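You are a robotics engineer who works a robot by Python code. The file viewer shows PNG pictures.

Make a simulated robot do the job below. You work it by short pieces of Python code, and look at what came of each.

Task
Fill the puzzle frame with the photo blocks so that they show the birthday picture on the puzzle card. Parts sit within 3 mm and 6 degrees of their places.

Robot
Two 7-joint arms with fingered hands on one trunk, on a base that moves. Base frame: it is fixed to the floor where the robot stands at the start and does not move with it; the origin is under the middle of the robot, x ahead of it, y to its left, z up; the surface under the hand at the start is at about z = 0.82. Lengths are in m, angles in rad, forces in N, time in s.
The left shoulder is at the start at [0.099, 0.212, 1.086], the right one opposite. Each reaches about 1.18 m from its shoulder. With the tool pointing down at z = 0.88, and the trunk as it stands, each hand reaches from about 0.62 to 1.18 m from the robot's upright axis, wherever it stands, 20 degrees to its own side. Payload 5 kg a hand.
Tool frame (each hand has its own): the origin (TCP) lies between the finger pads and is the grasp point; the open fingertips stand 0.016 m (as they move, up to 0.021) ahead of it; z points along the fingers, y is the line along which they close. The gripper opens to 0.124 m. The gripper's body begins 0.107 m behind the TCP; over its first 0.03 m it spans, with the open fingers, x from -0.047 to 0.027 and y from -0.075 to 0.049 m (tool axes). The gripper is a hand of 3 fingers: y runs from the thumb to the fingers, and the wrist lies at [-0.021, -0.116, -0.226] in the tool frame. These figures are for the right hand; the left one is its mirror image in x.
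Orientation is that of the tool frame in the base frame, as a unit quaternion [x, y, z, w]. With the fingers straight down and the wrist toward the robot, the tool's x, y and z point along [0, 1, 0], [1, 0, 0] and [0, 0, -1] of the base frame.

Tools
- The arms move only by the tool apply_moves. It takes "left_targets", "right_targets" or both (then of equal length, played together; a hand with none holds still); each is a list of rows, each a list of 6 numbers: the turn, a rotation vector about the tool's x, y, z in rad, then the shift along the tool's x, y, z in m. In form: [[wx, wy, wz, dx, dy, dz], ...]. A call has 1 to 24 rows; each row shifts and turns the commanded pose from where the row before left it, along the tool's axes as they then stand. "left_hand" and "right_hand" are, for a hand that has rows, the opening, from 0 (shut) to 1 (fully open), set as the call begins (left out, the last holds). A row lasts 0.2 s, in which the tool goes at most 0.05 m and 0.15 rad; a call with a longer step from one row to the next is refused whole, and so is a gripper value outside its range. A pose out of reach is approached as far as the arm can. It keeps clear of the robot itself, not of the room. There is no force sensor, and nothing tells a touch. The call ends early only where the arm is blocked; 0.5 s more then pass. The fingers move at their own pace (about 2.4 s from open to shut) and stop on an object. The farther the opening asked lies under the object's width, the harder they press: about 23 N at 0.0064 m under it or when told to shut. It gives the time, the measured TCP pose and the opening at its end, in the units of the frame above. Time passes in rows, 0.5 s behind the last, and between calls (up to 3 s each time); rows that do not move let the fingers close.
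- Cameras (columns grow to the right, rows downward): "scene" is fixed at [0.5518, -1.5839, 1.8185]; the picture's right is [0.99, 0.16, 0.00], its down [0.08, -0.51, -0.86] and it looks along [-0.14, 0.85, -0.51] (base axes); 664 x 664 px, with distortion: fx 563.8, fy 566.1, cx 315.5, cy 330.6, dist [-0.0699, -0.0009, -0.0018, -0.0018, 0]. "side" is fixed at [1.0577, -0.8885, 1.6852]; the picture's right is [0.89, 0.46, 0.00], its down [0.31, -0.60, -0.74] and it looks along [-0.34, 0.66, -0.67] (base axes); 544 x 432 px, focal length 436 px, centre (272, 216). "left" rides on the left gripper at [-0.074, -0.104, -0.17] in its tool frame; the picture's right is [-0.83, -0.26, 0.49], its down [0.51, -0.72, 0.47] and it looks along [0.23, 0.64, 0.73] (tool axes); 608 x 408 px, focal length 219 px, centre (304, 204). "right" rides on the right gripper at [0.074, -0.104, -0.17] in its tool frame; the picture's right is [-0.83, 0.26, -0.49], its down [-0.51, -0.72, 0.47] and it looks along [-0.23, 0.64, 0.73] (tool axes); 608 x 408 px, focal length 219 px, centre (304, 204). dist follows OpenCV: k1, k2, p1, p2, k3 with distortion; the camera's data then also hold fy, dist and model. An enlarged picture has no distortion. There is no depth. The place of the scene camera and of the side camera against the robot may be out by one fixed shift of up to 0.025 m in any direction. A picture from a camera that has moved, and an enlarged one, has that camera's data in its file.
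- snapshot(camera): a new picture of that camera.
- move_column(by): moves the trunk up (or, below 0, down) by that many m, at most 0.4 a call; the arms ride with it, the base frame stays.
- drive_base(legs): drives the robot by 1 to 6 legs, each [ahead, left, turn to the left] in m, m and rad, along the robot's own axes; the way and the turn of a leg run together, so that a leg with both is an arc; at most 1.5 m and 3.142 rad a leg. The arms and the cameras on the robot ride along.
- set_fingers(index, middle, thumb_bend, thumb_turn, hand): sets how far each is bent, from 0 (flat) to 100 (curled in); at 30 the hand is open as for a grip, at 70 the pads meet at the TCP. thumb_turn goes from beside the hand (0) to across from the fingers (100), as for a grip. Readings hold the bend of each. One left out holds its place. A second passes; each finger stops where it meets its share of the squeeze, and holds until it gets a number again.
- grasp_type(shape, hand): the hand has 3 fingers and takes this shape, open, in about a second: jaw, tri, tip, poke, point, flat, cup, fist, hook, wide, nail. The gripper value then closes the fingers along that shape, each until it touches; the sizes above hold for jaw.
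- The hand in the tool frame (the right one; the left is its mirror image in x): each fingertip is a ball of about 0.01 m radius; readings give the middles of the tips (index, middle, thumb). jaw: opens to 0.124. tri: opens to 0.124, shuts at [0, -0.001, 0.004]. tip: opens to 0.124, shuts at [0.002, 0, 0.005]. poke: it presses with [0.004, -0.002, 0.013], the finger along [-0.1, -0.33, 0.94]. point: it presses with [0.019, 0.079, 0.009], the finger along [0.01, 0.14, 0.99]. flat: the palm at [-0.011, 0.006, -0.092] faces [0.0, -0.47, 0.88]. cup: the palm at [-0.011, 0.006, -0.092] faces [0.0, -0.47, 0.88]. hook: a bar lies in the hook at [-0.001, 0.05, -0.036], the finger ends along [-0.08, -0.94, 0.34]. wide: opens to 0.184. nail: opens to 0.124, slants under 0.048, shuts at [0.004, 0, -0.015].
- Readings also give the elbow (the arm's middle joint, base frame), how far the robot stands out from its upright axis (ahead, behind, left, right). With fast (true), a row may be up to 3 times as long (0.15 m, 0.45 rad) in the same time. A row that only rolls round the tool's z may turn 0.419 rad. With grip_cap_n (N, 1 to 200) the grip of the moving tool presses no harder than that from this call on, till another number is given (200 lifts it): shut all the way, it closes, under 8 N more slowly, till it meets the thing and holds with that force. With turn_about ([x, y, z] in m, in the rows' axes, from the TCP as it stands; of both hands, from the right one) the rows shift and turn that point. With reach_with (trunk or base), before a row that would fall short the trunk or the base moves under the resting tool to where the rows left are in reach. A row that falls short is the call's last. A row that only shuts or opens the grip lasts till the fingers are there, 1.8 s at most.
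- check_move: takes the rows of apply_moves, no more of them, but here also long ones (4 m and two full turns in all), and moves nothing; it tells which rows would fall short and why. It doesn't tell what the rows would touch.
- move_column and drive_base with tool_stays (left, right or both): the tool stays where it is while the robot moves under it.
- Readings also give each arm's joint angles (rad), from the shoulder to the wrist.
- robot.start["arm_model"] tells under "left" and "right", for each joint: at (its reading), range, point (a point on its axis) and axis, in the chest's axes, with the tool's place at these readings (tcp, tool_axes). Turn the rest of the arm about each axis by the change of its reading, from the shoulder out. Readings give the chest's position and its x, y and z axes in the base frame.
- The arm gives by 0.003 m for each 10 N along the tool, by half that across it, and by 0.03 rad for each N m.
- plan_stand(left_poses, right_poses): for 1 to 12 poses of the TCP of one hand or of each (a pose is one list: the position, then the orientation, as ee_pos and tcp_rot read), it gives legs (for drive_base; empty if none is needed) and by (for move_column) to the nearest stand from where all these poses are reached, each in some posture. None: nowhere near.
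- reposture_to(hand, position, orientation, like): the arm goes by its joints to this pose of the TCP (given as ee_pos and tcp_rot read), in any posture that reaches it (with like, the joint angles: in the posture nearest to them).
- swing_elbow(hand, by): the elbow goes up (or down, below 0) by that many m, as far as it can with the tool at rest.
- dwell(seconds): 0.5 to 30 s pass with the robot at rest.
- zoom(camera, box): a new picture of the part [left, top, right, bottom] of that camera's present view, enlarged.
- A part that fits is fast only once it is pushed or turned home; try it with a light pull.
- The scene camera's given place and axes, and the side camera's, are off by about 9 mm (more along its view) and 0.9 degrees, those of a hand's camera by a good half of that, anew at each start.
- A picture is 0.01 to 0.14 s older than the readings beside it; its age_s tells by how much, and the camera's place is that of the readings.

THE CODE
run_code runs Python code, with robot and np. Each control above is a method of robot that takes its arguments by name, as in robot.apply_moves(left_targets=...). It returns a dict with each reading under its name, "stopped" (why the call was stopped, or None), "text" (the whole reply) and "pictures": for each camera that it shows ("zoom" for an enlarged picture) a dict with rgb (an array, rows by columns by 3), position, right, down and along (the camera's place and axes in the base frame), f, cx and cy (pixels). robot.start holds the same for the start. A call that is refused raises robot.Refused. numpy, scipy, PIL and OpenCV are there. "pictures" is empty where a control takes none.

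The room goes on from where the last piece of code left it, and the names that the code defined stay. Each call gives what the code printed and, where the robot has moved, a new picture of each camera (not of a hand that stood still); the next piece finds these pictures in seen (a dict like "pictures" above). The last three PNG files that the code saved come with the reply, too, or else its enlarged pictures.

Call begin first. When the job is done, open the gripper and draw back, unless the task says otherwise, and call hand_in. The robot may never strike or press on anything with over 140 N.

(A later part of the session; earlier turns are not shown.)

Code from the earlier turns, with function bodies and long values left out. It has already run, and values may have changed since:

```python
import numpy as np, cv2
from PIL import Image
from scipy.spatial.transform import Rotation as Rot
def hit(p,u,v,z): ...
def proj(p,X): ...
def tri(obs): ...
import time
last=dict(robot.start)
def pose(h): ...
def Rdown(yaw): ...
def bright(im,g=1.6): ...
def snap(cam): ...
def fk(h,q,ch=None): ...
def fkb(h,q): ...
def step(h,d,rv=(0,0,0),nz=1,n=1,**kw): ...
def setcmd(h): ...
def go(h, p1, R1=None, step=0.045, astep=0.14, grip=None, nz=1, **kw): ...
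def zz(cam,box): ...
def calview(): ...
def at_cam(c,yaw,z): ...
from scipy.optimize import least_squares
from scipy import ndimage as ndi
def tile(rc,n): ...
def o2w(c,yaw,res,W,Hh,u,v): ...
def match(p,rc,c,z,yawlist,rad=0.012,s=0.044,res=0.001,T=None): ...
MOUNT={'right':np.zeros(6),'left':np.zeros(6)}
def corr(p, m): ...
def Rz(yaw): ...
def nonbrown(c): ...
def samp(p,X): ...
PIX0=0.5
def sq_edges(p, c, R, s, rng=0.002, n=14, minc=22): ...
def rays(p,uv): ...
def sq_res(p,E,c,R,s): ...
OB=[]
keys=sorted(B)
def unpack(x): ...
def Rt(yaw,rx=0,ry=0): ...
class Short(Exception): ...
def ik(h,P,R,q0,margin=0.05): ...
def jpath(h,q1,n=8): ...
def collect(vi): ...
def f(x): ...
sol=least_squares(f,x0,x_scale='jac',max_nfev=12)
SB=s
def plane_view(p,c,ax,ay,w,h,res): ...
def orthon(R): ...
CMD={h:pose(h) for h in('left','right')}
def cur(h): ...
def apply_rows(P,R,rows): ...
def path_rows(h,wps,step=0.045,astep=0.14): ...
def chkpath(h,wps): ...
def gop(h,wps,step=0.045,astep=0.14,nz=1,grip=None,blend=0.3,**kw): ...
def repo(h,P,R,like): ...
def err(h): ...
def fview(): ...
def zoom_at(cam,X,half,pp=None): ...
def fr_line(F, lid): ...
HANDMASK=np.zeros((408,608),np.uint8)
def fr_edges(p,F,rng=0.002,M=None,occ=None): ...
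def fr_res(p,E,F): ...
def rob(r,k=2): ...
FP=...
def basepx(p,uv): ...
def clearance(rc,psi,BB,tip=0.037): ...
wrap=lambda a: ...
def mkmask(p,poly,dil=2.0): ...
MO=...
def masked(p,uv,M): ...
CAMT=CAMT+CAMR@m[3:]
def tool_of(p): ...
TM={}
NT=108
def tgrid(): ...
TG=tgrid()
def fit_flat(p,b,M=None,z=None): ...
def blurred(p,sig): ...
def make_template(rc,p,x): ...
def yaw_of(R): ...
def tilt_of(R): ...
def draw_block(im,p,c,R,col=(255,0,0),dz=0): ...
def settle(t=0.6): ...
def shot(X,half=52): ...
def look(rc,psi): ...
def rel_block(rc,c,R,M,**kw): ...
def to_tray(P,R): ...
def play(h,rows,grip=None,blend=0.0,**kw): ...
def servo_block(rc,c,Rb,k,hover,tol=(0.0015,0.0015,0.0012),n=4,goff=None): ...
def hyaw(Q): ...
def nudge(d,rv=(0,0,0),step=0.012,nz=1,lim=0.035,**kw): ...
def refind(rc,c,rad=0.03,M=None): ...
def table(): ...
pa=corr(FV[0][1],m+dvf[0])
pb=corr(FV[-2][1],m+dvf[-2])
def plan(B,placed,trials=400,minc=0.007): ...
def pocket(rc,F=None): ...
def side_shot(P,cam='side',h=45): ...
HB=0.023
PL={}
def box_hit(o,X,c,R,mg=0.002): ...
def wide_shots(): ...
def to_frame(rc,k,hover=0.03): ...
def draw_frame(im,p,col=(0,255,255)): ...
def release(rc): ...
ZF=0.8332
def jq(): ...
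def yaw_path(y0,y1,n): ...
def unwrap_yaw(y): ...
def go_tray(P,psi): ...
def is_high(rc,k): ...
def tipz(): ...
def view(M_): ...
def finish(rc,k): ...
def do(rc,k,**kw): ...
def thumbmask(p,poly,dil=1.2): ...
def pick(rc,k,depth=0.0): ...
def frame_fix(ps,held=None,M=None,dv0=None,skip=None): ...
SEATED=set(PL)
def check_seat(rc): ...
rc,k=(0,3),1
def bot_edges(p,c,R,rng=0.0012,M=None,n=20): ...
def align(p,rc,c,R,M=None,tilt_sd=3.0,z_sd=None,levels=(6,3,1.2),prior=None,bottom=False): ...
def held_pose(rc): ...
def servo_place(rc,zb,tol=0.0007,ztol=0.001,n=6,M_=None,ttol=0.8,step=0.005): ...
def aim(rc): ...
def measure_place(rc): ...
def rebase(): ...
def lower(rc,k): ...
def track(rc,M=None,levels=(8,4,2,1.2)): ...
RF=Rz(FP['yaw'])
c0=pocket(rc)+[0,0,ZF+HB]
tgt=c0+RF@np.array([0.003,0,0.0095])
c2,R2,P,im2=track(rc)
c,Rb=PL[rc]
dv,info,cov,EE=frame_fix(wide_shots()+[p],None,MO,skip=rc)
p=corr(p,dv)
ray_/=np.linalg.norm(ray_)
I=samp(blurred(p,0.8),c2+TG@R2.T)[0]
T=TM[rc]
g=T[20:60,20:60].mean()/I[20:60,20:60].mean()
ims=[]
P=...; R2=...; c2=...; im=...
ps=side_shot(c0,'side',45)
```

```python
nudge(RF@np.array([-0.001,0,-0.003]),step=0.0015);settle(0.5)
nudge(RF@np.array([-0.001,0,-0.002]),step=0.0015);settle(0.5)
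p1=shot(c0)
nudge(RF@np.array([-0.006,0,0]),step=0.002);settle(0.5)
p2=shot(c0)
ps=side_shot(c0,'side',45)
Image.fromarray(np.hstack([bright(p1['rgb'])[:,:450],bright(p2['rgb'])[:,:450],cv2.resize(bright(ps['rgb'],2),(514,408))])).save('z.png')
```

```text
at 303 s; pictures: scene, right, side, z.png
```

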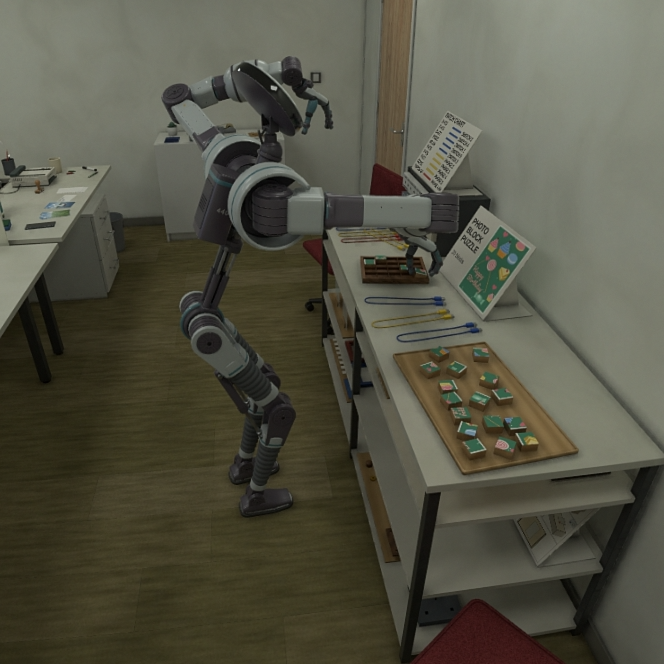

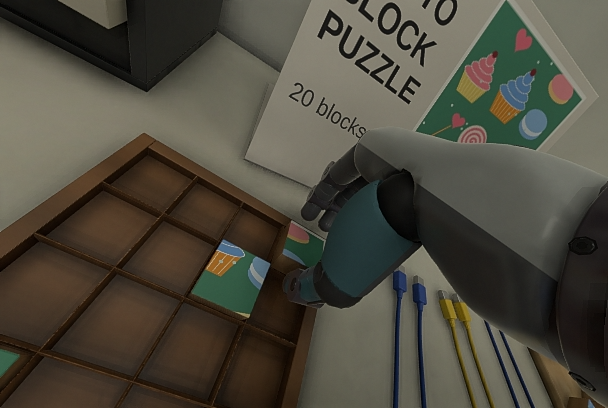

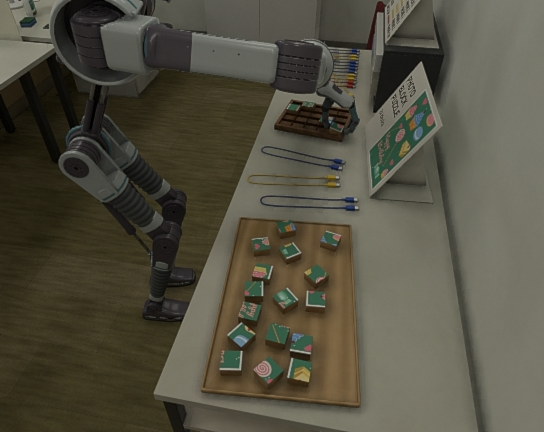

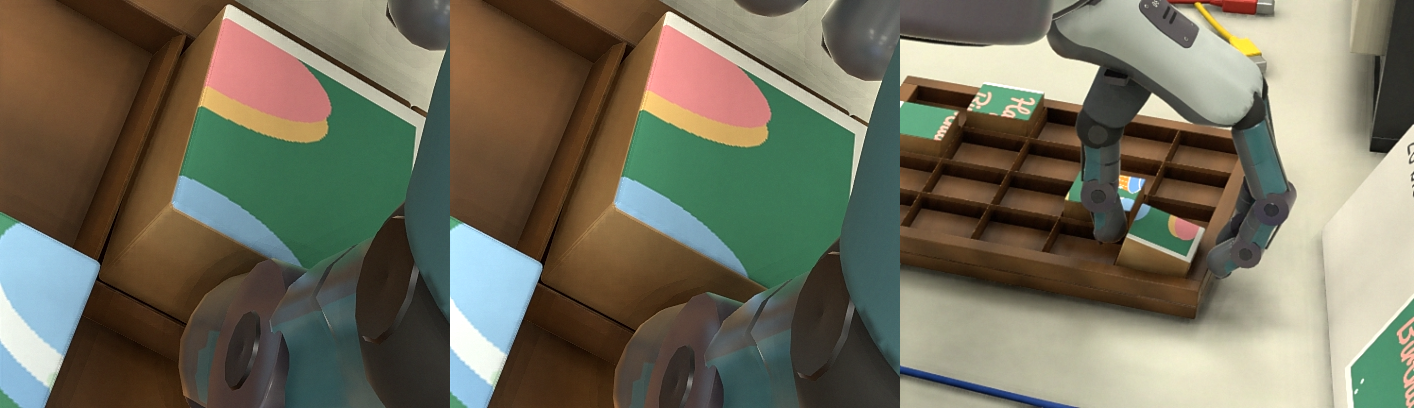

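```python
nudge([0,0,0.035],step=0.008)
CMD['left']=pose('left')
PLt=np.array([0.465,0.85,0.945]);RLt=Rdown(-43)
wl=[([0.33,0.85,1.2],Rdown(15)),([0.43,0.86,1.05],Rdown(-30)),(PLt,RLt)]
print(chkpath('left',wl))
q=np.array(last['left_joint angles'])
for P_,R_ in wl:
    q,e=ik('left',P_,R_,q);P1,Q1,pts,_=fk('left',q);print(q,e,'elbow',pts[3],'wrist',pts[5])
sd0=seen['left'] if 'left' in seen else None
print('rack front', hit(pa,333,146,0.8235),hit(pa,150,66,0.8235),'switch corner',tri([(pa,297,88),(pb,1085-608,17)]))
```

```text
every row is in reach
left fingertips at the last pose, as now bent (base frame): [[0.511, 0.796, 0.94], [0.528, 0.813, 0.939], [0.412, 0.9, 0.942]]
[ 1.1777  1.3847 -0.3511  1.7113  1.5075 -1.3729 -0.0247] 1.574678074134304e-16 elbow [-0.16    0.6927  1.2371] wrist [0.2127 0.8407 1.4256]
[ 1.3026  1.0174 -0.4904  1.2758  1.6335 -1.5515 -0.9575] 2.472461706425207e-16 elbow [-0.0093  0.6976  1.1453] wrist [0.3404 0.9365 1.2756]
[ 1.2948  0.8872 -0.5576  1.0944  1.6163 -1.569  -1.2656] 3.352848476589943e-16 elbow [0.0431 0.6821 1.1107] wrist [0.3949 0.9447 1.1706]
rack front [0.6949 0.6784 0.8235] [0.6529 0.7978 0.8235] switch corner (array([0.6731, 0.6908, 0.8815]), [array([-0.3, -0.7]), array([0. , 0.6])])
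at 305 s; pictures: scene, right, side
```

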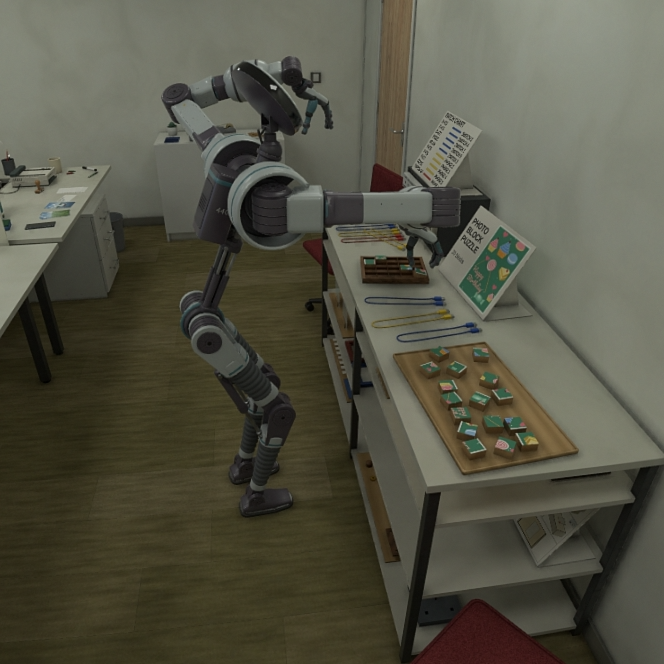

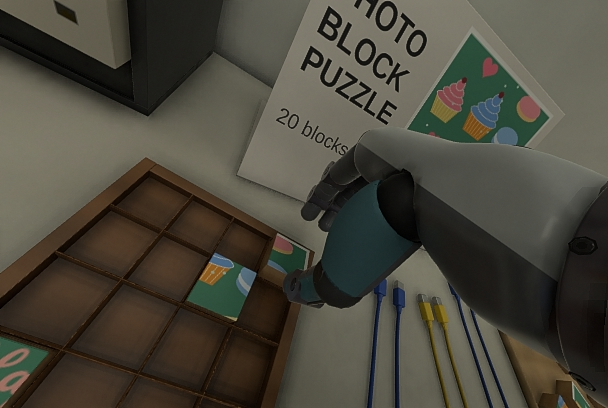

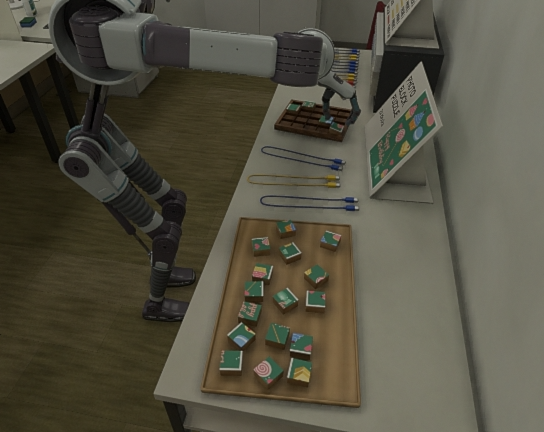

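```python
gop('left',wl,step=0.03,astep=0.1,grip=0.2);settle(1.0)
print(err('left'),pose('left')[0],last['left_joint angles'])
pl=snap('left')
p=zoom_at('left',np.array([FP['x'],FP['y'],0.85]),100,pl)
im=bright(p['rgb'],2).copy();draw_frame(im,p)
p2=zoom_at('left',c0,51,pl)
Image.fromarray(np.hstack([im,bright(p2['rgb'],2)])).save('z.png')
```

```text
(array([ 0.2,  0. , -0.3]), array([0.04, 0.11, 0.02])) [0.4663 0.8502 0.9425] [1.285, 0.873, -0.529, 1.093, 1.59, -1.58, -1.265]
at 311 s; pictures: scene, left, side, z.png
```

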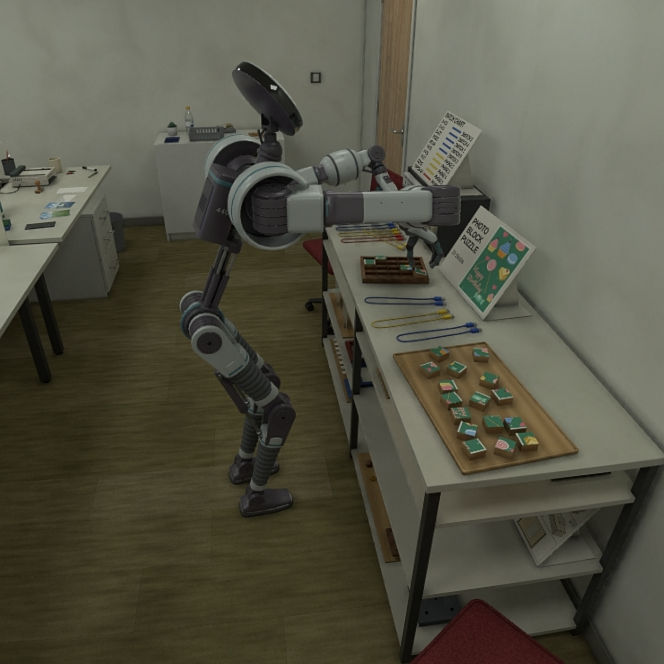

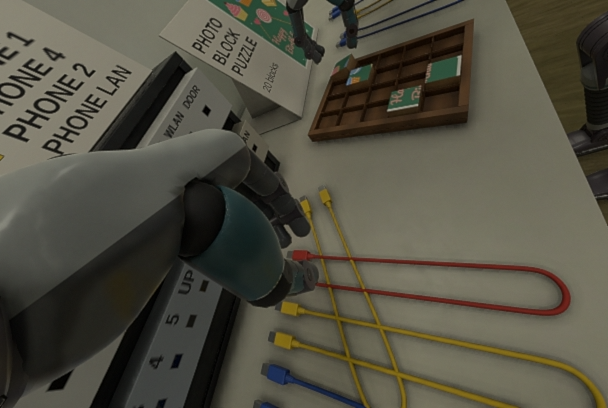

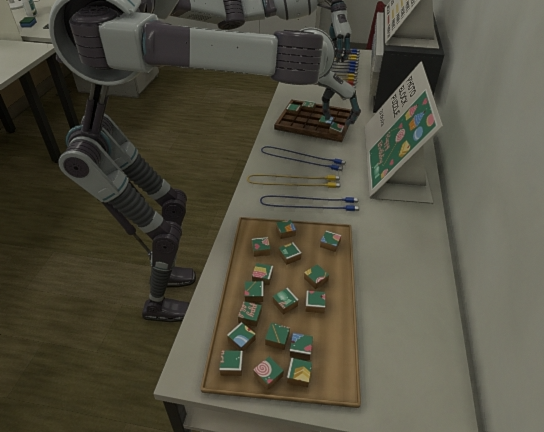

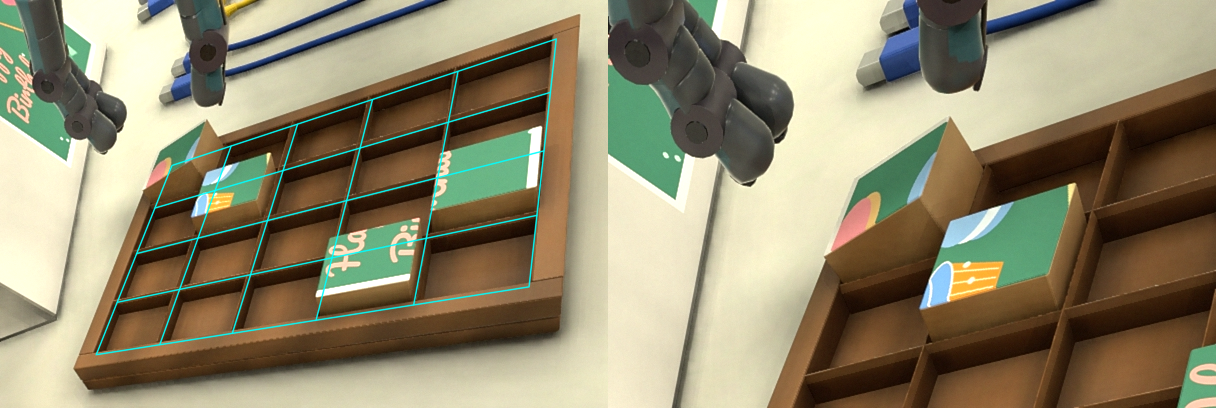

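```python
CAPS=[[(0,-0.032,0.004),(0,-0.041,-0.026),(0,-0.05,-0.07),(0,-0.04,-0.11)],[(0.008,0.029,0.005),(0.008,0.048,-0.012),(0.01,0.064,-0.036),(0.012,0.05,-0.09)],[(-0.0155,0.029,0.005),(-0.0155,0.048,-0.012),(-0.016,0.064,-0.036),(-0.016,0.05,-0.09)]]
def left_mask(p,P,Q,c=None,dy=0):
    M=np.zeros((408*4,608*4),np.uint8);pb=dict(p,f=219.4*4,cx=304*4.,cy=204*4.)
    for ch in CAPS:
        X=P+(np.array(ch)+[0,np.sign(ch[0][1])*dy,0])@Q.T
        if c is not None and np.linalg.norm((X[0]-p['position'])[:2])>np.linalg.norm((c-p['position'])[:2])+0.004: continue
        uv=proj(pb,X)
        for i in range(3):
            dep=(X[i]-p['position'])@p['along'];ob=np.linalg.norm(X[i]-p['position'])/dep
            cv2.line(M,tuple(int(x) for x in uv[i]),tuple(int(x) for x in uv[i+1]),1,int(2*(0.0115+0.002*i)/dep*pb['f']*ob**0.7))
    return M
def frame_fix(ps,held=None,M=None,dv0=None,skip=None,rngs=(0.003,0.0012),sd=0.002,far=0.32,useb=True):
    boxes={**PL,**({'h':held} if held is not None else{})}
    def occ(p,X,ex=None):
        o=np.zeros(len(X),bool)
        for key,(c,R) in boxes.items():
            if key!=ex: o|=box_hit(p['position'],X,c,R,0.004 if key=='h' else 0.0012)
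        return o
    dv=np.zeros(6) if dv0 is None else dv0
    for n_,rng in enumerate(rngs):
        EE=[(p,fr_edges(corr(p,dv),FP,rng,M,occ)) for p in ps];EE=[e for e in EE if len(e[1])]
        EB=[]
        if useb:
            for p in ps:
                q=corr(p,dv)
                for key,(c,R) in PL.items():
                    if key==skip or key not in SEATED: continue
                    u,v=proj(q,c)[0]
                    if not(-60<u<668 and -60<v<468) or np.linalg.norm(c-q['position'])>far: continue
                    E=sq_edges(q,c,R,SB,min(rng,0.002)*0.85,n=6)
                    if len(E)==0: continue
                    d=rays(q,E[:,1:]);X=q['position']+d*((c[2]-q['position'][2])/d[:,2])[:,None]
                    E=E[~masked(q,E[:,1:],M)&~occ(q,X+[0,0,0.0015],key)]
                    if len(E): EB.append((p,E,c,R))
        def res(d):
            Q={id(p):corr(p,d) for p in ps}
            return np.concatenate([fr_res(Q[id(p)],E,FP) for p,E in EE]),np.concatenate([sq_res(Q[id(p)],E,c,R,SB) for p,E,c,R in EB]+[np.zeros(0)])
        for s_ in((5,2,1) if rng>0.002 else(1,)):
            def ff(d):
                a,b=res(d);return np.concatenate([rob(a/0.0002/s_,1.5)*0.5,rob(b/0.0003/s_,1.5)*0.3,d/sd])
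            so=least_squares(ff,dv,x_scale=1e-3,max_nfev=25);dv=so.x
    E=np.concatenate([e[1] for e in EE]);a,b=res(dv)
    info=dict(n=[int(((E[:,0]<2)&(E[:,1]==a_)).sum()) for a_ in(0,1)]+[int(((E[:,0]==2)&(E[:,1]==a_)).sum()) for a_ in(0,1)]+[len(b)],med=round(float(np.median(np.abs(np.concatenate([a,b]))))*1000,2))
    return dv,info,np.linalg.inv(so.jac.T@so.jac),EE
def left_views(c):
    pp=corr(snap('left'),MOUNT['left']);F0=np.array([FP['x'],FP['y'],0.84])
    ps=[zoom_at('left',F0+RF@np.array([dx,dy,0]),hw,pp) for dx,dy,hw in((0.075,0.03,68),(-0.07,-0.0,80))]
    return ps,zoom_at('left',c,51,pp)
def align2(views,rc,c,R,prior,levels=(5,2.5,1.2,1.2),we_sd=0.0005,wb_sd=0.0002):
    T0=TM[rc].astype(np.float32);c0=c.copy();R0=R.copy();x=np.zeros(6)
    def P(x): return c0+x[:3]/1000,Rot.from_rotvec(np.radians(x[3:])).as_matrix()@R0
    def PB(x): c,R=P(x);return c-R[:,2]*HB,R
    for sig0 in levels:
        c,R=P(x);V=[]
        for p,M,bt in views:
            J2=np.stack([(proj(p,c+R[:,i]*1e-3)-proj(p,c))[0] for i in(0,1)],1)   # px per mm
            sig=max(sig0*np.sqrt(abs(np.linalg.det(J2)))/5.5,0.8);q=blurred(p,sig)
            Ji=np.linalg.inv(J2);Cv=Ji@Ji.T*(sig**2+0.7)/(SB*1000/NT)**2-np.eye(2)*0.25
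            w_,U=np.linalg.eigh(Cv);Cv=U@np.diag(np.maximum(w_,0.05))@U.T;g=np.arange(-10,11);GG=np.stack(np.meshgrid(g,g,indexing='ij'),-1)
            K=np.exp(-0.5*np.einsum('abi,ij,abj->ab',GG,np.linalg.inv(Cv),GG));T=cv2.filter2D(T0,-1,(K/K.sum()).astype(np.float32),borderType=cv2.BORDER_REPLICATE)
            mg=np.maximum(0.0009,0.0005+1.5*np.sqrt(np.diag(Ji@Ji.T)*(sig**2+0.7))/1000)
            sel=(np.abs(TG[...,:2])<SB/2-mg).all(-1)
            if sig0>2: sel[1::2]=False;sel[:,1::2]=False
            G=TG[sel];X=c+G@R.T;uv=proj(p,X);ok=samp(q,X)[1]&~masked(p,uv,M)
            for d in((1,0),(-1,0),(0,1),(0,-1)): ok&=~masked(p,uv+np.array(d)*sig*1.5,M)
            G=G[ok];Tv=T[sel][ok];E=EB=np.zeros((0,3))
            if sig0<2:
                E=sq_edges(p,c,R,SB,0.0009,n=24);E=E[~masked(p,E[:,1:],M)]
                if bt:
                    EB=bot_edges(p,c,R,0.0012,M)
                    if len(EB):
                        d=rays(p,EB[:,1:]);X=p['position']+d*((c[2]-HB-p['position'][2])/d[:,2])[:,None];o=np.zeros(len(X),bool)
                        for key,(c_,R_) in PL.items():
                            if key!=rc: o|=box_hit(p['position'],X,c_,R_,0.001)
                        EB=EB[~o] if c[2]-HB>FP['zr']-0.0015 else EB[:0]
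            gx,gy=G[:,0]/SB,G[:,1]/SB
            V.append(dict(p=p,q=q,G=G,Tv=Tv,E=E,EB=EB,w=np.ones(Tv.shape),Bs=np.stack([np.ones(len(G)),gx,gy,gx*gx,gy*gy,gx*gy],1)))
        for it in range(10):
            rows=[];res=[]
            for v in V:
                p,G,Tv,Bs=v['p'],v['G'],v['Tv'],v['Bs'];v['r']=np.zeros(1)
                def I(x):
                    c,R=P(x);uv=(proj(p,c+G@R.T)-PIX0)
                    return np.stack([ndi.map_coordinates(v['q']['rgb'][...,k],[uv[:,1],uv[:,0]],order=1,mode='nearest') for k in range(3)],1)
                if len(G)>150:
                    I0=I(x);J=np.stack([(I(x+0.05*e)-I(x-0.05*e))/0.1 for e in np.eye(6)],-1);rr=[];sc=(1.0 if sig0<2 else 0.6)/(6*np.sqrt(12.))
                    for ch in range(3):
                        A=np.concatenate([I0[:,ch:ch+1]*Bs,np.ones((len(G),1))],1);ww=v['w'][:,ch]
                        ga=np.linalg.lstsq(A*ww[:,None],Tv[:,ch]*ww,rcond=None)[0];r=A@ga-Tv[:,ch]
                        ww=v['w'][:,ch]=1/np.sqrt(1+(r/12)**2);Aw=A*ww[:,None]
                        Y=np.concatenate([J[:,ch]*((Bs@ga[:6])*ww*sc)[:,None],(r*ww*sc)[:,None]],1);Y=Y-Aw@np.linalg.lstsq(Aw,Y,rcond=None)[0]
                        rows.append(Y[:,:6]);res.append(Y[:,6]);rr.append(r)
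                    v['r']=np.array(rr)
                for EE_,PP,sd in((v['E'],P,we_sd),(v['EB'],PB,wb_sd)):
                    if len(EE_):
                        fe=lambda x:sq_res(p,EE_,*PP(x),SB)/sd
                        e0=fe(x);we=1/np.sqrt(1+(e0/(3 if it<3 else 1.5))**2)
                        rows.append(np.stack([(fe(x+0.05*e)-e0)/0.05 for e in np.eye(6)],1)*we[:,None]);res.append(e0*we)
            s6=np.array(prior,float);rows.append(np.diag(1/s6));res.append(x/s6)
            dx=-np.linalg.lstsq(np.concatenate(rows),np.concatenate(res),rcond=None)[0];x=x+dx
            if np.abs(dx).max()<0.01 and it>=3: break
    c,R=P(x);info=[]
    for v in V:
        d=dict(rms=round(float(np.sqrt(np.mean(v['r']**2))),1),vis=round(len(v['G'])/NT**2,2))
        for nm,EE_,PP in(('e',v['E'],P),('b',v['EB'],PB)):
            if len(EE_):
                rb=sq_res(v['p'],EE_,*PP(x),SB)*1000;d[nm]={int(k):round(float(np.median(rb[EE_[:,0]==k])),2) for k in np.unique(EE_[:,0]) if (EE_[:,0]==k).sum()>3}
        info.append(d)
    return c,R,info
gop('right',[(np.array([0.55,0.43,0.95]),Rdown(FP['yaw']))]);settle()
ps,pz=left_views(pocket((1,2))+[0,0,0.856])
P,Q=pose('right');ML=left_mask(pz,P,Q,None,0.008)
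dv,info,cov,EE=frame_fix(ps+[pz],None,ML,rngs=(0.005,0.003,0.0012,0.0012),sd=0.01,useb=False);print(dv*1000,info)
MOUNT['left']=dv.copy()
p,E=EE[0];im=bright(p['rgb'],2).copy()
for e in E: cv2.circle(im,(int(e[3]),int(e[4])),1,(0,0,255),-1)
p,E=EE[1];im2=bright(p['rgb'],2).copy()
for e in E: cv2.circle(im2,(int(e[3]),int(e[4])),1,(0,0,255),-1)
Image.fromarray(np.hstack([im,im2])).save('z.png')
ws=wide_shots()
for rc_ in[(1,2),(3,0),(4,1),(0,3)]:
    c,Rb=PL[rc_];cs=pocket(rc_)+[0,0,ZF+HB]
    if rc_==(0,3): c=cs+RF@np.array([0.003,0.0,0.006]);Rb=RF@Rot.from_euler('y',15,degrees=True).as_matrix()
    pr=shot(c);dvr,ir,_,_=frame_fix(ws+[pr],None,MO,useb=False);pr=corr(pr,dvr)
    ps,pz=left_views(c);dvl,il,_,_=frame_fix(ps+[pz],None,ML,useb=False);pz=corr(pz,dvl)
    for vs in([(pr,MO,False)],[(pr,MO,False),(pz,ML,False)]):
        c2,R2,q=align2(vs,rc_,c,Rb,(5,5,5,5,5,5))
        print(rc_,len(vs),np.round((c2-cs)@RF*1000,2),np.round(np.degrees(R2[:,2]@RF)[:2],2),round(wrap(yaw_of(R2)-FP['yaw']),2),q)
    print('    ',ir,il,np.round(dvl*1000,1))
```

```text
[-3.0129 13.1176  9.013  -2.8861 -4.6163  8.6874] {'n': [72, 46, 77, 65, 0], 'med': 0.19}
(1, 2) 1 [0.24 0.03 0.09] [-0.06  0.17] -0.02 [{'rms': 1.3, 'vis': 0.93, 'e': {0: -0.01, 1: 0.07, 2: 0.02, 3: 0.07}}]
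(1, 2) 2 [-0.24  0.04  0.87] [ 0.05 -0.45] 0.25 [{'rms': 1.7, 'vis': 0.93, 'e': {0: 0.04, 1: 0.01, 2: -0.09, 3: -0.03}}, {'rms': 2.2, 'vis': 0.87, 'e': {0: -0.14, 1: 0.77, 2: 0.1, 3: -0.3}}]
     {'n': [35, 105, 80, 59, 0], 'med': 0.07} {'n': [73, 48, 73, 66, 0], 'med': 0.18} [ 0.1  0.3  0.4 -0.3  0.1 -0. ]
(3, 0) 1 [ 0.45 -0.52  0.13] [ 0.14 -0.1 ] 0.2 [{'rms': 1.3, 'vis': 0.93, 'e': {0: 0.01, 1: 0.11, 2: 0.01, 3: -0.12}}]
(3, 0) 2 [ 0.3 -0.9  1.4] [ 0.13 -0.37] 0.17 [{'rms': 2.8, 'vis': 0.93, 'e': {0: -0.14, 1: 0.0, 2: -0.03, 3: -0.28}}, {'rms': 2.0, 'vis': 0.91, 'e': {0: -0.13, 1: 0.88, 2: -0.0, 3: -0.65}}]
     {'n': [35, 106, 73, 55, 0], 'med': 0.06} {'n': [57, 34, 70, 62, 0], 'med': 0.18} [ 0.1  0.6  0.6 -0.5  0.1 -0.1]
(4, 1) 1 [-0.16  0.02  0.39] [0.49 0.16] 0.13 [{'rms': 1.6, 'vis': 0.92, 'e': {0: 0.31, 1: -0.09, 2: -0.2, 3: 0.08}}]
(4, 1) 2 [-0.13 -0.06  1.24] [-0.3  -0.28] 0.05 [{'rms': 1.8, 'vis': 0.92, 'e': {0: 0.21, 1: -0.18, 2: -0.22, 3: 0.0}}, {'rms': 2.0, 'vis': 0.91, 'e': {0: 0.11, 1: 0.28, 2: -0.13, 3: -0.2}}]
     {'n': [35, 102, 70, 53, 0], 'med': 0.06} {'n': [76, 40, 75, 57, 0], 'med': 0.17} [-0.3  0.8  0.8 -0.6 -0.1 -0.3]
(0, 3) 1 [ 3.88 -0.02  5.21] [13.42  0.01] -0.05 [{'rms': 1.5, 'vis': 0.83, 'e': {1: 0.34, 2: 0.56, 3: -0.36}}]
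(0, 3) 2 [ 3.87 -0.16  5.01] [13.32 -0.5 ] -0.03 [{'rms': 2.2, 'vis': 0.83, 'e': {1: 0.5, 2: 0.34, 3: -0.34}}, {'rms': 2.3, 'vis': 0.84, 'e': {2: 0.95}}]
     {'n': [41, 111, 70, 55, 0], 'med': 0.07} {'n': [69, 44, 64, 53, 0], 'med': 0.19} [-0.  -0.1  1.  -0.2 -0.2 -0. ]
at 312 s; pictures: scene, right, side, z.png
```

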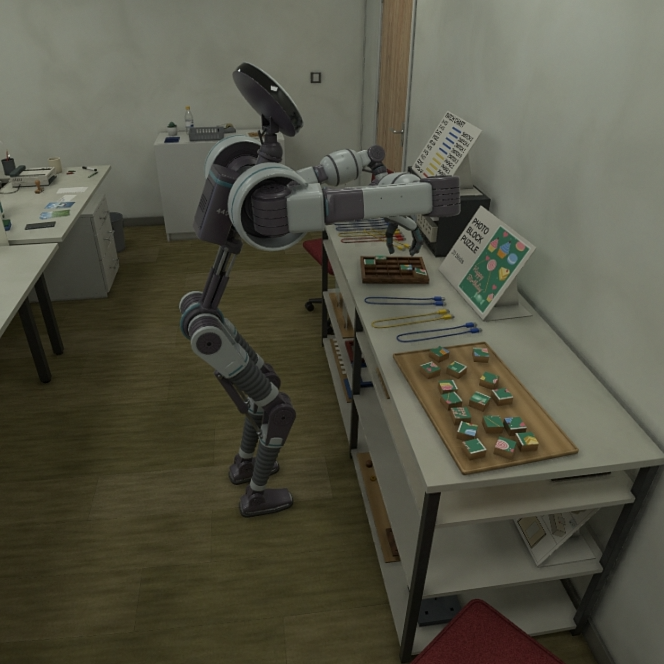

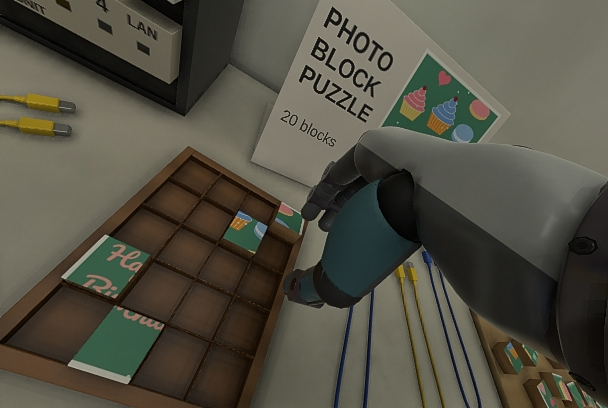

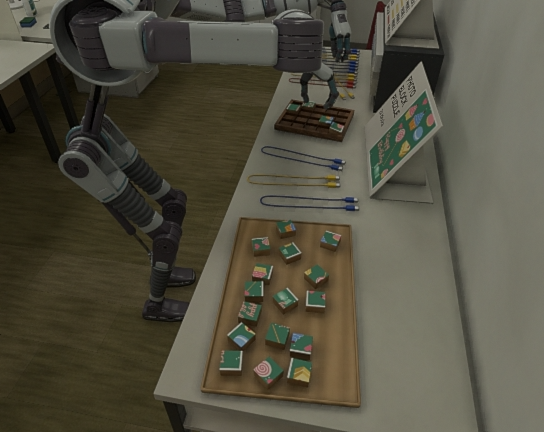

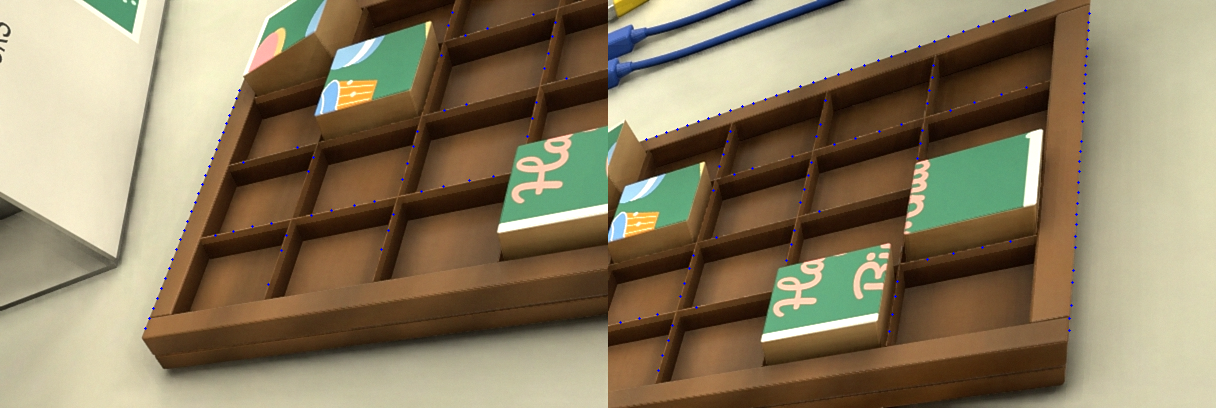

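```python
TV=[]
def grab():
    settle();ws=wide_shots();prs={k_:shot(PL[k_][0]) for k_ in[(1,2),(3,0),(4,1),(0,3)]}
    dv,info,_,_=frame_fix(ws+[prs[(1,2)]],None,MO,useb=False);print(info,np.round(dv*1000,1),prs[(1,2)]['position'])
    TV.append({k_:corr(p,dv) for k_,p in prs.items()})
PL[(0,3)]=(c2,R2)
gop('right',[(np.array([0.50,0.42,0.93]),Rdown(FP['yaw']))]);grab()
gop('right',[(np.array([0.63,0.46,0.94]),Rdown(40))]);grab()
gop('right',[(np.array([0.62,0.47,0.93]),Rdown(FP['yaw']+90))]);grab()
gop('right',[(np.array([0.56,0.44,0.95]),Rt(FP['yaw']+120,0,0))]);grab()
for rc_ in[(1,2),(3,0),(4,1),(0,3)]:
    c,Rb=PL[rc_];cs=pocket(rc_)+[0,0,ZF+HB]
    vs=[(t[rc_],MO,False) for t in TV if np.abs(proj(t[rc_],c)[0]-[304,204]).max()<150]
    for v in vs:
        c2,R2,q=align2([v],rc_,c,Rb,(5,5,5,5,5,5),we_sd=0.002);print('   single',np.round((c2-cs)@RF*1000,2),np.round(np.degrees(R2[:,2]@RF)[:2],2),q[0]['vis'])
    c2,R2,q=align2(vs,rc_,c,Rb,(5,5,5,5,5,5),we_sd=0.002)
    print(rc_,len(vs),np.round((c2-cs)@RF*1000,2),np.round(np.degrees(R2[:,2]@RF)[:2],2),round(wrap(yaw_of(R2)-FP['yaw']),2))
    for v,d in zip(vs,q): print('      ',np.round((v[0]['position']-c2)@R2,2),d)
    PL[rc_]=(c2,R2)
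Image.fromarray(np.zeros((8,8,3),np.uint8)).save('z.png')
```

```text
{'n': [35, 95, 78, 69, 0], 'med': 0.09} [-4.4  3.6  2.8  0.8  0.  -0.5] [0.3841 0.475  1.0947]
{'n': [41, 57, 61, 50, 0], 'med': 0.07} [-2.7  2.6  3.4  1.3  1.1 -0.7] [0.4987 0.4455 1.1062]
{'n': [64, 71, 52, 43, 0], 'med': 0.09} [-1.4  2.1  2.6 -1.3  1.2 -0.1] [0.5629 0.3555 1.0988]
{'n': [55, 59, 53, 17, 0], 'med': 0.08} [ 0.8  2.7  5.6 -1.1 -0.  -0.7] [0.5687 0.3111 1.1158]
   single [0.36 0.02 0.05] [-0.    0.08] 0.91
   single [-0.05  0.13  0.41] [0.1  0.19] 0.93
   single [-0.16  0.24  0.4 ] [0.07 0.12] 0.93
   single [-0.01  0.23 -0.03] [ 0.26 -0.1 ] 0.51
(1, 2) 4 [-0.17  0.06  0.68] [0.01 0.24] 0.04
       [-0.19  0.02  0.24] {'rms': 1.6, 'vis': 0.91, 'e': {0: -0.18, 1: -0.02, 2: 0.07, 3: -0.02}}
       [-0.08 -0.03  0.25] {'rms': 1.5, 'vis': 0.93, 'e': {0: 0.08, 1: -0.08, 2: -0.16, 3: 0.05}}
       [-0.03 -0.13  0.24] {'rms': 1.4, 'vis': 0.93, 'e': {0: 0.15, 1: -0.25, 2: -0.13, 3: 0.22}}
       [-0.03 -0.17  0.26] {'rms': 3.7, 'vis': 0.51, 'e': {1: -0.61, 2: -0.21, 3: 0.57}}
   single [ 0.59 -0.6   0.3 ] [ 0.16 -0.1 ] 0.93
   single [ 0.24 -0.42  0.22] [ 0.11 -0.04] 0.93
   single [ 0.04 -0.25  0.06] [0.01 0.02] 0.91
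   single [ 0.14 -0.43  0.14] [ 0.11 -0.03] 0.37
(3, 0) 4 [ 0.29 -0.71  0.65] [-0.13  0.24] 0.16
       [-0.09 -0.08  0.24] {'rms': 3.3, 'vis': 0.93, 'e': {0: -0.03, 1: 0.11, 2: -0.13, 3: -0.1}}
       [ 0.02 -0.12  0.25] {'rms': 2.2, 'vis': 0.93, 'e': {0: 0.02, 1: 0.12, 2: -0.02, 3: -0.12}}
       [ 0.07 -0.22  0.24] {'rms': 2.8, 'vis': 0.91, 'e': {0: 0.04, 1: -0.2, 2: -0.09, 3: 0.23}}
       [ 0.07 -0.27  0.26] {'rms': 3.2, 'vis': 0.37, 'e': {2: -0.13, 3: 0.48}}
   single [ 0.07 -0.01 -0.02] [-0.51  0.06] 0.93
   single [-0.52  0.25  0.16] [0.08 0.1 ] 0.93
   single [-0.45  0.17  0.15] [0.14 0.01] 0.89
(4, 1) 3 [-0.12 -0.22  0.87] [0.1  0.05] 0.13
       [-0.05 -0.03  0.24] {'rms': 2.0, 'vis': 0.93, 'e': {0: 0.14, 1: -0.02, 2: -0.18, 3: -0.07}}
       [ 0.11 -0.17  0.24] {'rms': 1.7, 'vis': 0.93, 'e': {0: 0.27, 1: -0.46, 2: -0.41, 3: 0.31}}
       [ 0.11 -0.22  0.26] {'rms': 2.0, 'vis': 0.89, 'e': {0: 0.31, 1: -0.67, 2: -0.4, 3: 0.58}}
   single [ 4.8  -0.29  4.21] [13.39  0.07] 0.46
   single [3.98 0.02 5.11] [13.55  0.3 ] 0.51
   single [4.05 0.13 4.87] [13.41  0.  ] 0.66
   single [4.25 0.09 4.39] [13.47 -0.02] 0.67
(0, 3) 4 [ 4.06 -0.03  4.89] [13.4 -0.2] 0.08
       [-0.29  0.07  0.17] {'rms': 1.7, 'vis': 0.47, 'e': {1: 0.3, 2: 0.78}}
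       [-0.18  0.02  0.21] {'rms': 1.2, 'vis': 0.51, 'e': {0: -0.33, 1: 0.36, 2: 0.38}}
       [-0.13 -0.08  0.21] {'rms': 3.2, 'vis': 0.66, 'e': {1: 0.18, 2: 0.31, 3: -0.19}}
       [-0.14 -0.12  0.23] {'rms': 1.6, 'vis': 0.67, 'e': {0: -0.18, 1: -0.18, 2: 0.24, 3: 0.11}}
at 321 s; pictures: scene, right, side, z.png
```

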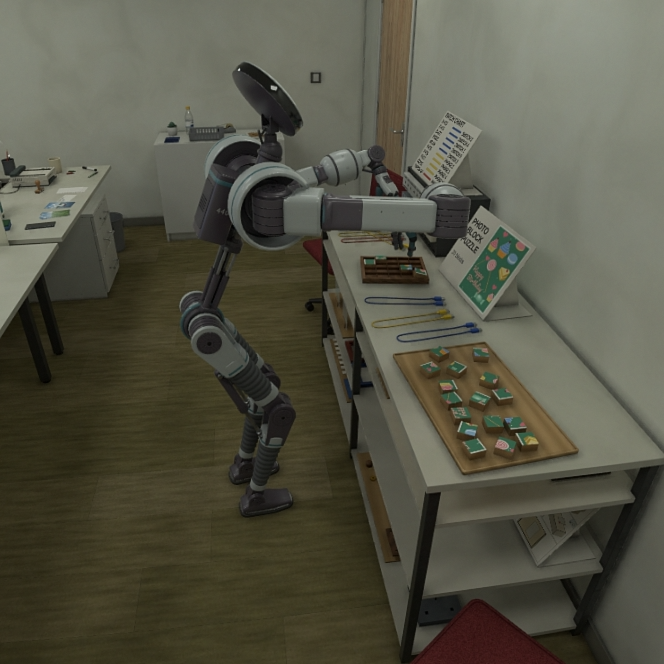

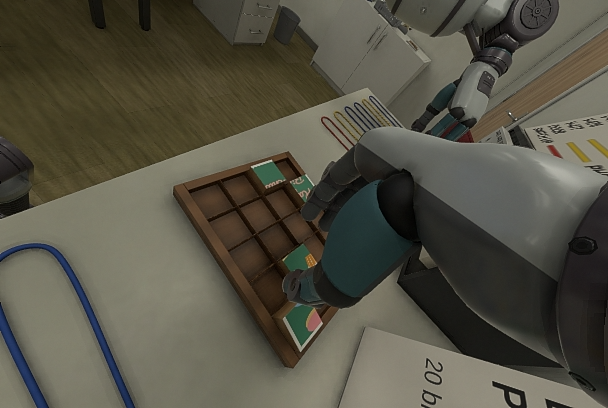

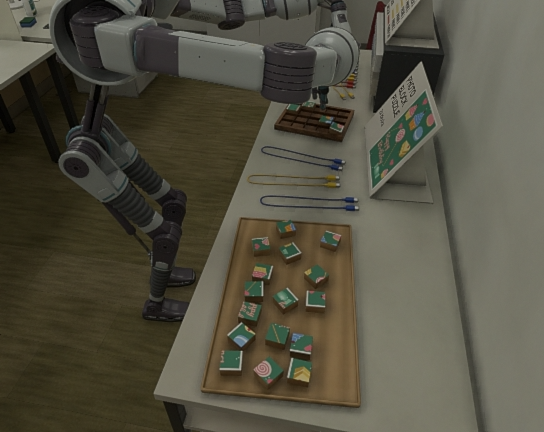

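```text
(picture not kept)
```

```python
m0,z0,s0,bb0,dv0_=unpack(sol.x)
OB2=[]
for vi,p,rc_,E,_ in OB:
    b=bb0[keys.index(rc_)];q=corr(p,m0+dv0_[vi]);c=np.array([b[0],b[1],z0])
    if np.linalg.norm(q['position']-c)>0.36: continue
    OB2.append((vi,p,rc_,E,bot_edges(q,c,Rz(b[2]),0.0015,HANDMASK,n=8)))
def sq_res_g(p,E,c,R,s,tp,bv):
    k=E[:,0]*np.pi/2;cam=(p['position']-c)@R;near=(cam[0]*np.cos(k)+cam[1]*np.sin(k))>s/2
    d=rays(p,E[:,1:3])@R;t=(np.where(near,-tp,-bv)-cam[2])/d[:,2];X=cam+t[:,None]*d
    return X[:,0]*np.cos(k)+X[:,1]*np.sin(k)-s/2
def g(x):
    z,s,tp,bv,sb,hb=x[:6];bb=x[6:66].reshape(20,3);dv=x[66:].reshape(-1,6);r=[];Q={}
    Rs=Rot.from_euler('z',bb[:,2:3],degrees=True).as_matrix()
    for vi,p,rc_,E,EB in OB2:
        i=keys.index(rc_);b=bb[i]
        if id(p) not in Q: Q[id(p)]=corr(p,m0+dv[vi])
        r.append(sq_res_g(Q[id(p)],E,np.array([b[0],b[1],z]),Rs[i],s,tp,bv))
        if len(EB): r.append(sq_res_g(Q[id(p)],EB,np.array([b[0],b[1],z-hb]),Rs[i],sb,0,0)*0.7)
    return np.concatenate([rob(np.concatenate(r)/0.00015,1.5)*0.5,(dv/[.0015,.0015,.0015,.0007,.0007,.0007]).ravel(),[bv/0.00002],((bb-bb0)/[.01,.01,5]).ravel()])
t0=time.time();s2=least_squares(g,np.concatenate([[z0,s0,0.0003,0,s0,0.023],bb0.ravel(),dv0_.ravel()]),x_scale='jac',max_nfev=10)
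print(time.time()-t0,s2.x[:6]*1000,np.sqrt(np.diag(np.linalg.inv(s2.jac.T@s2.jac)))[:6]*1000)
```

```text
26.238766193389893 [851.8861  43.4804   0.0003   0.      43.5661  23.0031] [0.686  0.0967 0.0651 0.02   0.1314 0.1593]
at 321 s; pictures: none, as the robot has not moved
```

```python
TH=0.00035;SB0=SB
TG=tgrid();TG[...,2]=TH
for rc_,k_ in[((1,2),0),((3,0),1),((4,1),0),((0,3),1)]:
    cam=Rdown(90*k_)@(CAMT-[0.035,0,0.06]);d=-TH*cam[:2]/cam[2]/(SB/NT)
    TM[rc_]=np.stack([ndi.shift(TM[rc_][...,ch],(d[0],d[1]),order=3,mode='nearest') for ch in range(3)],-1)
def move_frame(dx,dy,dyaw):
    global RF
    o=np.array([FP['x'],FP['y'],0]);R=Rz(dyaw);t=np.array([dx,dy,0])
    for k_,(c,Rb) in PL.items(): PL[k_]=(o+t+R@(c-o),R@Rb)
    FP['x']+=dx;FP['y']+=dy;FP['yaw']+=dyaw;RF=Rz(FP['yaw'])
def frame_offset(p_raw,p_fix):
    # where the frame really is by the arm's readings
    A=np.stack([p_raw['right'],p_raw['down'],p_raw['along']],1)@np.stack([p_fix['right'],p_fix['down'],p_fix['along']],1).T
    o=np.array([FP['x'],FP['y'],0.845]);return np.append(p_raw['position']+A@(o-p_fix['position'])-o,yaw_of(A))
dvs=np.array([[-4.4,3.6,2.8,0.8,0.,-0.5],[-2.7,2.6,3.4,1.3,1.1,-0.7],[-1.4,2.1,2.6,-1.3,1.2,-0.1],[0.8,2.7,5.6,-1.1,0,-0.7]])/1000
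offs=np.array([frame_offset(corr(t[(1,2)],-d),t[(1,2)]) for t,d in zip(TV,dvs)]);print(offs*[1000,1000,1000,1])
for rc_ in[(1,2),(3,0),(4,1),(0,3)]:
    c,Rb=PL[rc_];cs=pocket(rc_)+[0,0,ZF+HB]
    vs=[(t[rc_],MO,False) for t in TV[:3] if np.abs(proj(t[rc_],c)[0]-[304,204]).max()<150]
    c2,R2,q=align2(vs,rc_,c,Rb,(5,5,5,5,5,5),we_sd=0.0003);PL[rc_]=(c2,R2)
    print(rc_,len(vs),np.round((c2-cs)@RF*1000,2),np.round(np.degrees(R2[:,2]@RF)[:2],2),round(wrap(yaw_of(R2)-FP['yaw']),2),[d['e'] for d in q])
o=offs.mean(0);move_frame(o[0],o[1],o[3]);print(FP)
ZF=0.8335
for rc_ in SEATED:
    c,Rb=PL[rc_];PL[rc_]=(np.array([c[0],c[1],ZF+HB]),Rz(yaw_of(Rb)))
gop('right',[(np.array([0.57,0.42,0.95]),Rdown(60)),(np.array([0.55,0.40,0.95]),Rdown(FP['yaw']))]);settle()
_fr_edges=fr_edges
NORIDGE=[False]
def fr_edges(p,F,rng=0.002,M=None,occ=None):
    E=_fr_edges(p,F,rng,M,occ)
    return E[E[:,0]<2] if NORIDGE[0] and rng<0.002 else E
def left_fix(c,P,Q,held=None,skip=None,dy=0):
    ps,pz=left_views(c);ML=left_mask(pz,P,Q,None,dy)
    NORIDGE[0]=True
    try: dv,info,cov,_=frame_fix(ps+[pz],held,ML,skip=skip,far=0.8,rngs=(0.003,0.0012,0.0012),sd=0.003)
    finally: NORIDGE[0]=False
    pz=corr(pz,dv);return pz,info,dv
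P,Q=pose('right')
for rc_ in[(1,2),(3,0),(4,1),(0,3)]:
    c,Rb=PL[rc_];pz,il,dvl=left_fix(c,P,Q,skip=rc_,dy=0.008)
    c2,R2,q=align2([(pz,left_mask(pz,P,Q,None,0.008),False)],rc_,c,Rb,(5,0.02,5,0.1,0.1,0.1))
    print(rc_,np.round((c2-c)*1000,2),q,il,np.round(dvl*1000,1))
Image.fromarray(np.zeros((8,8,3),np.uint8)).save('z.png')
```

```text
[[ 0.1075  1.9067 -0.5801  0.3388]
 [-0.5795  1.9354 -0.6165  0.2889]
 [-0.2365  1.0473  1.0646  0.2052]
 [ 0.41    0.6127 -0.4093  0.2848]]
(1, 2) 3 [-0.02  0.    0.39] [0.14 0.09] 0.06 [{0: -0.0, 1: 0.04, 2: 0.04, 3: -0.02}, {0: 0.08, 1: 0.03, 2: -0.07, 3: -0.03}, {0: 0.08, 1: -0.05, 2: -0.01, 3: 0.0}]
(3, 0) 3 [ 0.35 -0.57  0.38] [0.12 0.28] 0.2 [{0: 0.09, 1: 0.09, 2: -0.12, 3: -0.02}, {0: -0.03, 1: 0.15, 2: 0.06, 3: -0.05}, {0: -0.11, 1: -0.05, 2: 0.03, 3: 0.15}]
(4, 1) 2 [ 0.06 -0.22  0.54] [0.15 0.08] 0.13 [{0: 0.06, 1: 0.06, 2: -0.03, 3: -0.08}, {0: -0.03, 1: -0.2, 2: -0.06, 3: 0.11}]
(0, 3) 3 [3.96 0.23 4.69] [13.46  0.1 ] 0.05 [{1: -0.03, 2: 0.36}, {0: -0.0, 1: 0.05, 2: 0.16}, {1: 0.05, 2: 0.16, 3: 0.05}]
{'x': np.float64(0.5234305925023929), 'y': np.float64(0.5010975760879275), 'yaw': np.float64(7.978374806806098), 'zt': np.float64(0.8442606750166398), 'zr': np.float64(0.8452265668677066), 'hx': np.float64(0.128984160884351), 'hy': np.float64(0.10538085740119484), 'pitch': np.float64(0.04735874958066203), 'zb': np.float64(0.8232810132847022)}
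(1, 2) [-0.15 -0.    0.  ] [{'rms': 1.9, 'vis': 0.87, 'e': {0: 0.07, 1: 0.28, 2: -0.02, 3: 0.16}}] {'n': [75, 48, 0, 0, 69], 'med': 0.05} [ 0.9 -2.1 -3.5  1.1  2.6 -0.6]
(3, 0) [ 0.06 -0.02  0.17] [{'rms': 1.8, 'vis': 0.91, 'e': {0: -0.04, 1: 0.33, 2: 0.0, 3: -0.01}}] {'n': [59, 32, 0, 0, 81], 'med': 0.07} [ 0.8 -1.9 -3.3  1.   2.5 -0.5]
(4, 1) [-0.02 -0.01 -0.07] [{'rms': 1.6, 'vis': 0.91, 'e': {0: 0.05, 1: 0.12, 2: 0.03, 3: 0.09}}] {'n': [84, 40, 0, 0, 89], 'med': 0.06} [ 1.  -1.9 -3.3  1.   2.6 -0.6]
(0, 3) [-0.33 -0.    0.06] [{'rms': 1.7, 'vis': 0.84, 'e': {1: 0.72, 2: 0.38}}] {'n': [67, 44, 0, 0, 116], 'med': 0.06} [ 0.8 -2.1 -3.5  1.1  2.5 -0.6]
at 325 s; pictures: scene, right, side, z.png
```

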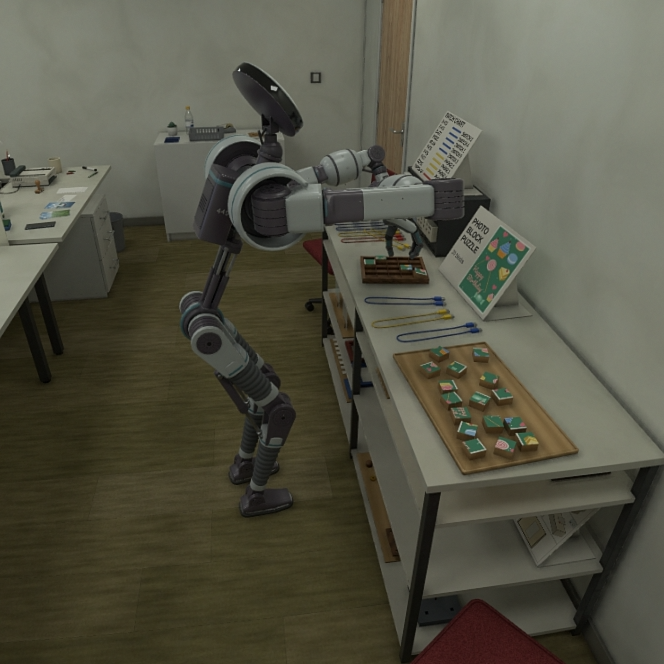

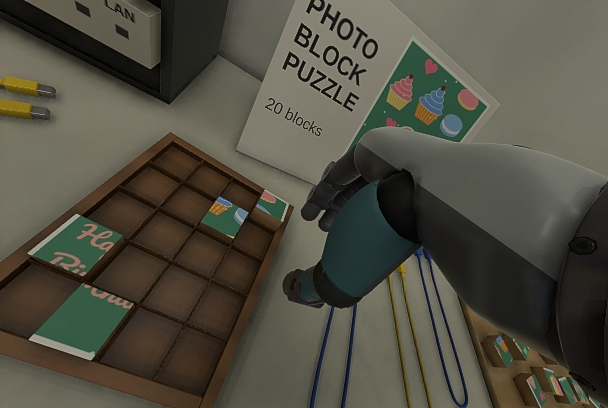

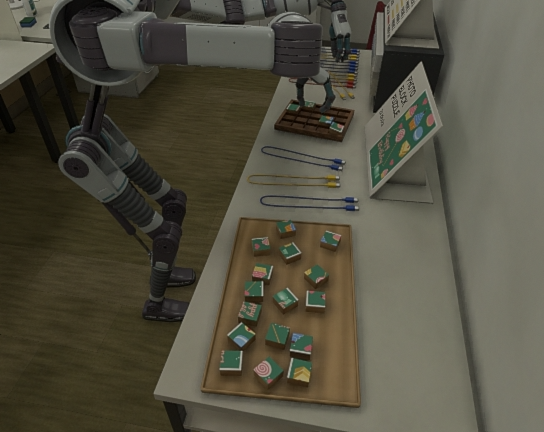

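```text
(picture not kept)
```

```python
MOUNT['left']=MOUNT['left']+dvl
rc=(0,3);c0=pocket(rc)+[0,0,ZF+HB]
def track2(rc):
    c,Rb=PL[rc];P,Q=pose('right');pz,il,dvl=left_fix(c,P,Q,skip=rc,dy=0.008);ML=left_mask(pz,P,Q,None,0.008)
    c2,R2,q=align2([(pz,ML,False)],rc,c,Rb,(2,0.3,4,1,10,1),levels=(10,5,2.5,1.2))
    c0=pocket(rc)+[0,0,ZF+HB]
    print('  block',np.round((c2-c0)@RF*1000,1),'tilt',np.round(np.degrees(R2[:,2]@RF)[:2],1),'tcp',np.round((P-c0)@RF*1000,1),q[0]['rms'],q[0]['vis'],il['med'],last['right_fingertips'][2])
    if q[0]['rms']<8: PL[rc]=(c2,R2)
    im=bright(pz['rgb']).copy();draw_block(im,pz,c2,R2);return c2,R2,im
gop('right',[(c0+RF@np.array([0.029,0,0.05]),Rdown(FP['yaw']))]);settle()
nudge(c0+RF@np.array([0.029,0,0.025])-pose('right')[0],step=0.006);settle()
c2,R2,im=track2(rc);ims=[im]
for i in range(4):
    nudge([0,0,-0.002],step=0.001);settle(0.5);c2,R2,im=track2(rc)
    if R2[2,2]>np.cos(np.radians(2)): break
ims.append(im);Image.fromarray(np.hstack(ims)).save('z.png')
```

```text
block [ 3.9 -0.1  3.9] tilt [12.5  0.3] tcp [30.   2.1 24. ] 6.4 0.59 0.06 [0.0002, -0.0396, 0.0028]
  block [ 4.1 -0.7  3.3] tilt [11.2  0.5] tcp [29.5  1.8 23.7] 7.3 0.6 0.06 [-0.0003, -0.0377, 0.0044]
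  block [ 4.2 -1.   3.3] tilt [11.5  0.7] tcp [30.6  3.1 23. ] 6.5 0.55 0.06 [0.0004, -0.0388, 0.0044]
  block [ 4.4 -1.5  2.8] tilt [10.5  0.5] tcp [30.4  1.3 24. ] 8.4 0.63 0.06 [-0.0004, -0.0378, 0.0032]
  block [ 4.4 -1.6  2.7] tilt [10.1  0.3] tcp [29.3  1.9 23.7] 7.8 0.61 0.07 [0.0002, -0.0376, 0.004]
at 335 s; pictures: scene, right, side, z.png
```

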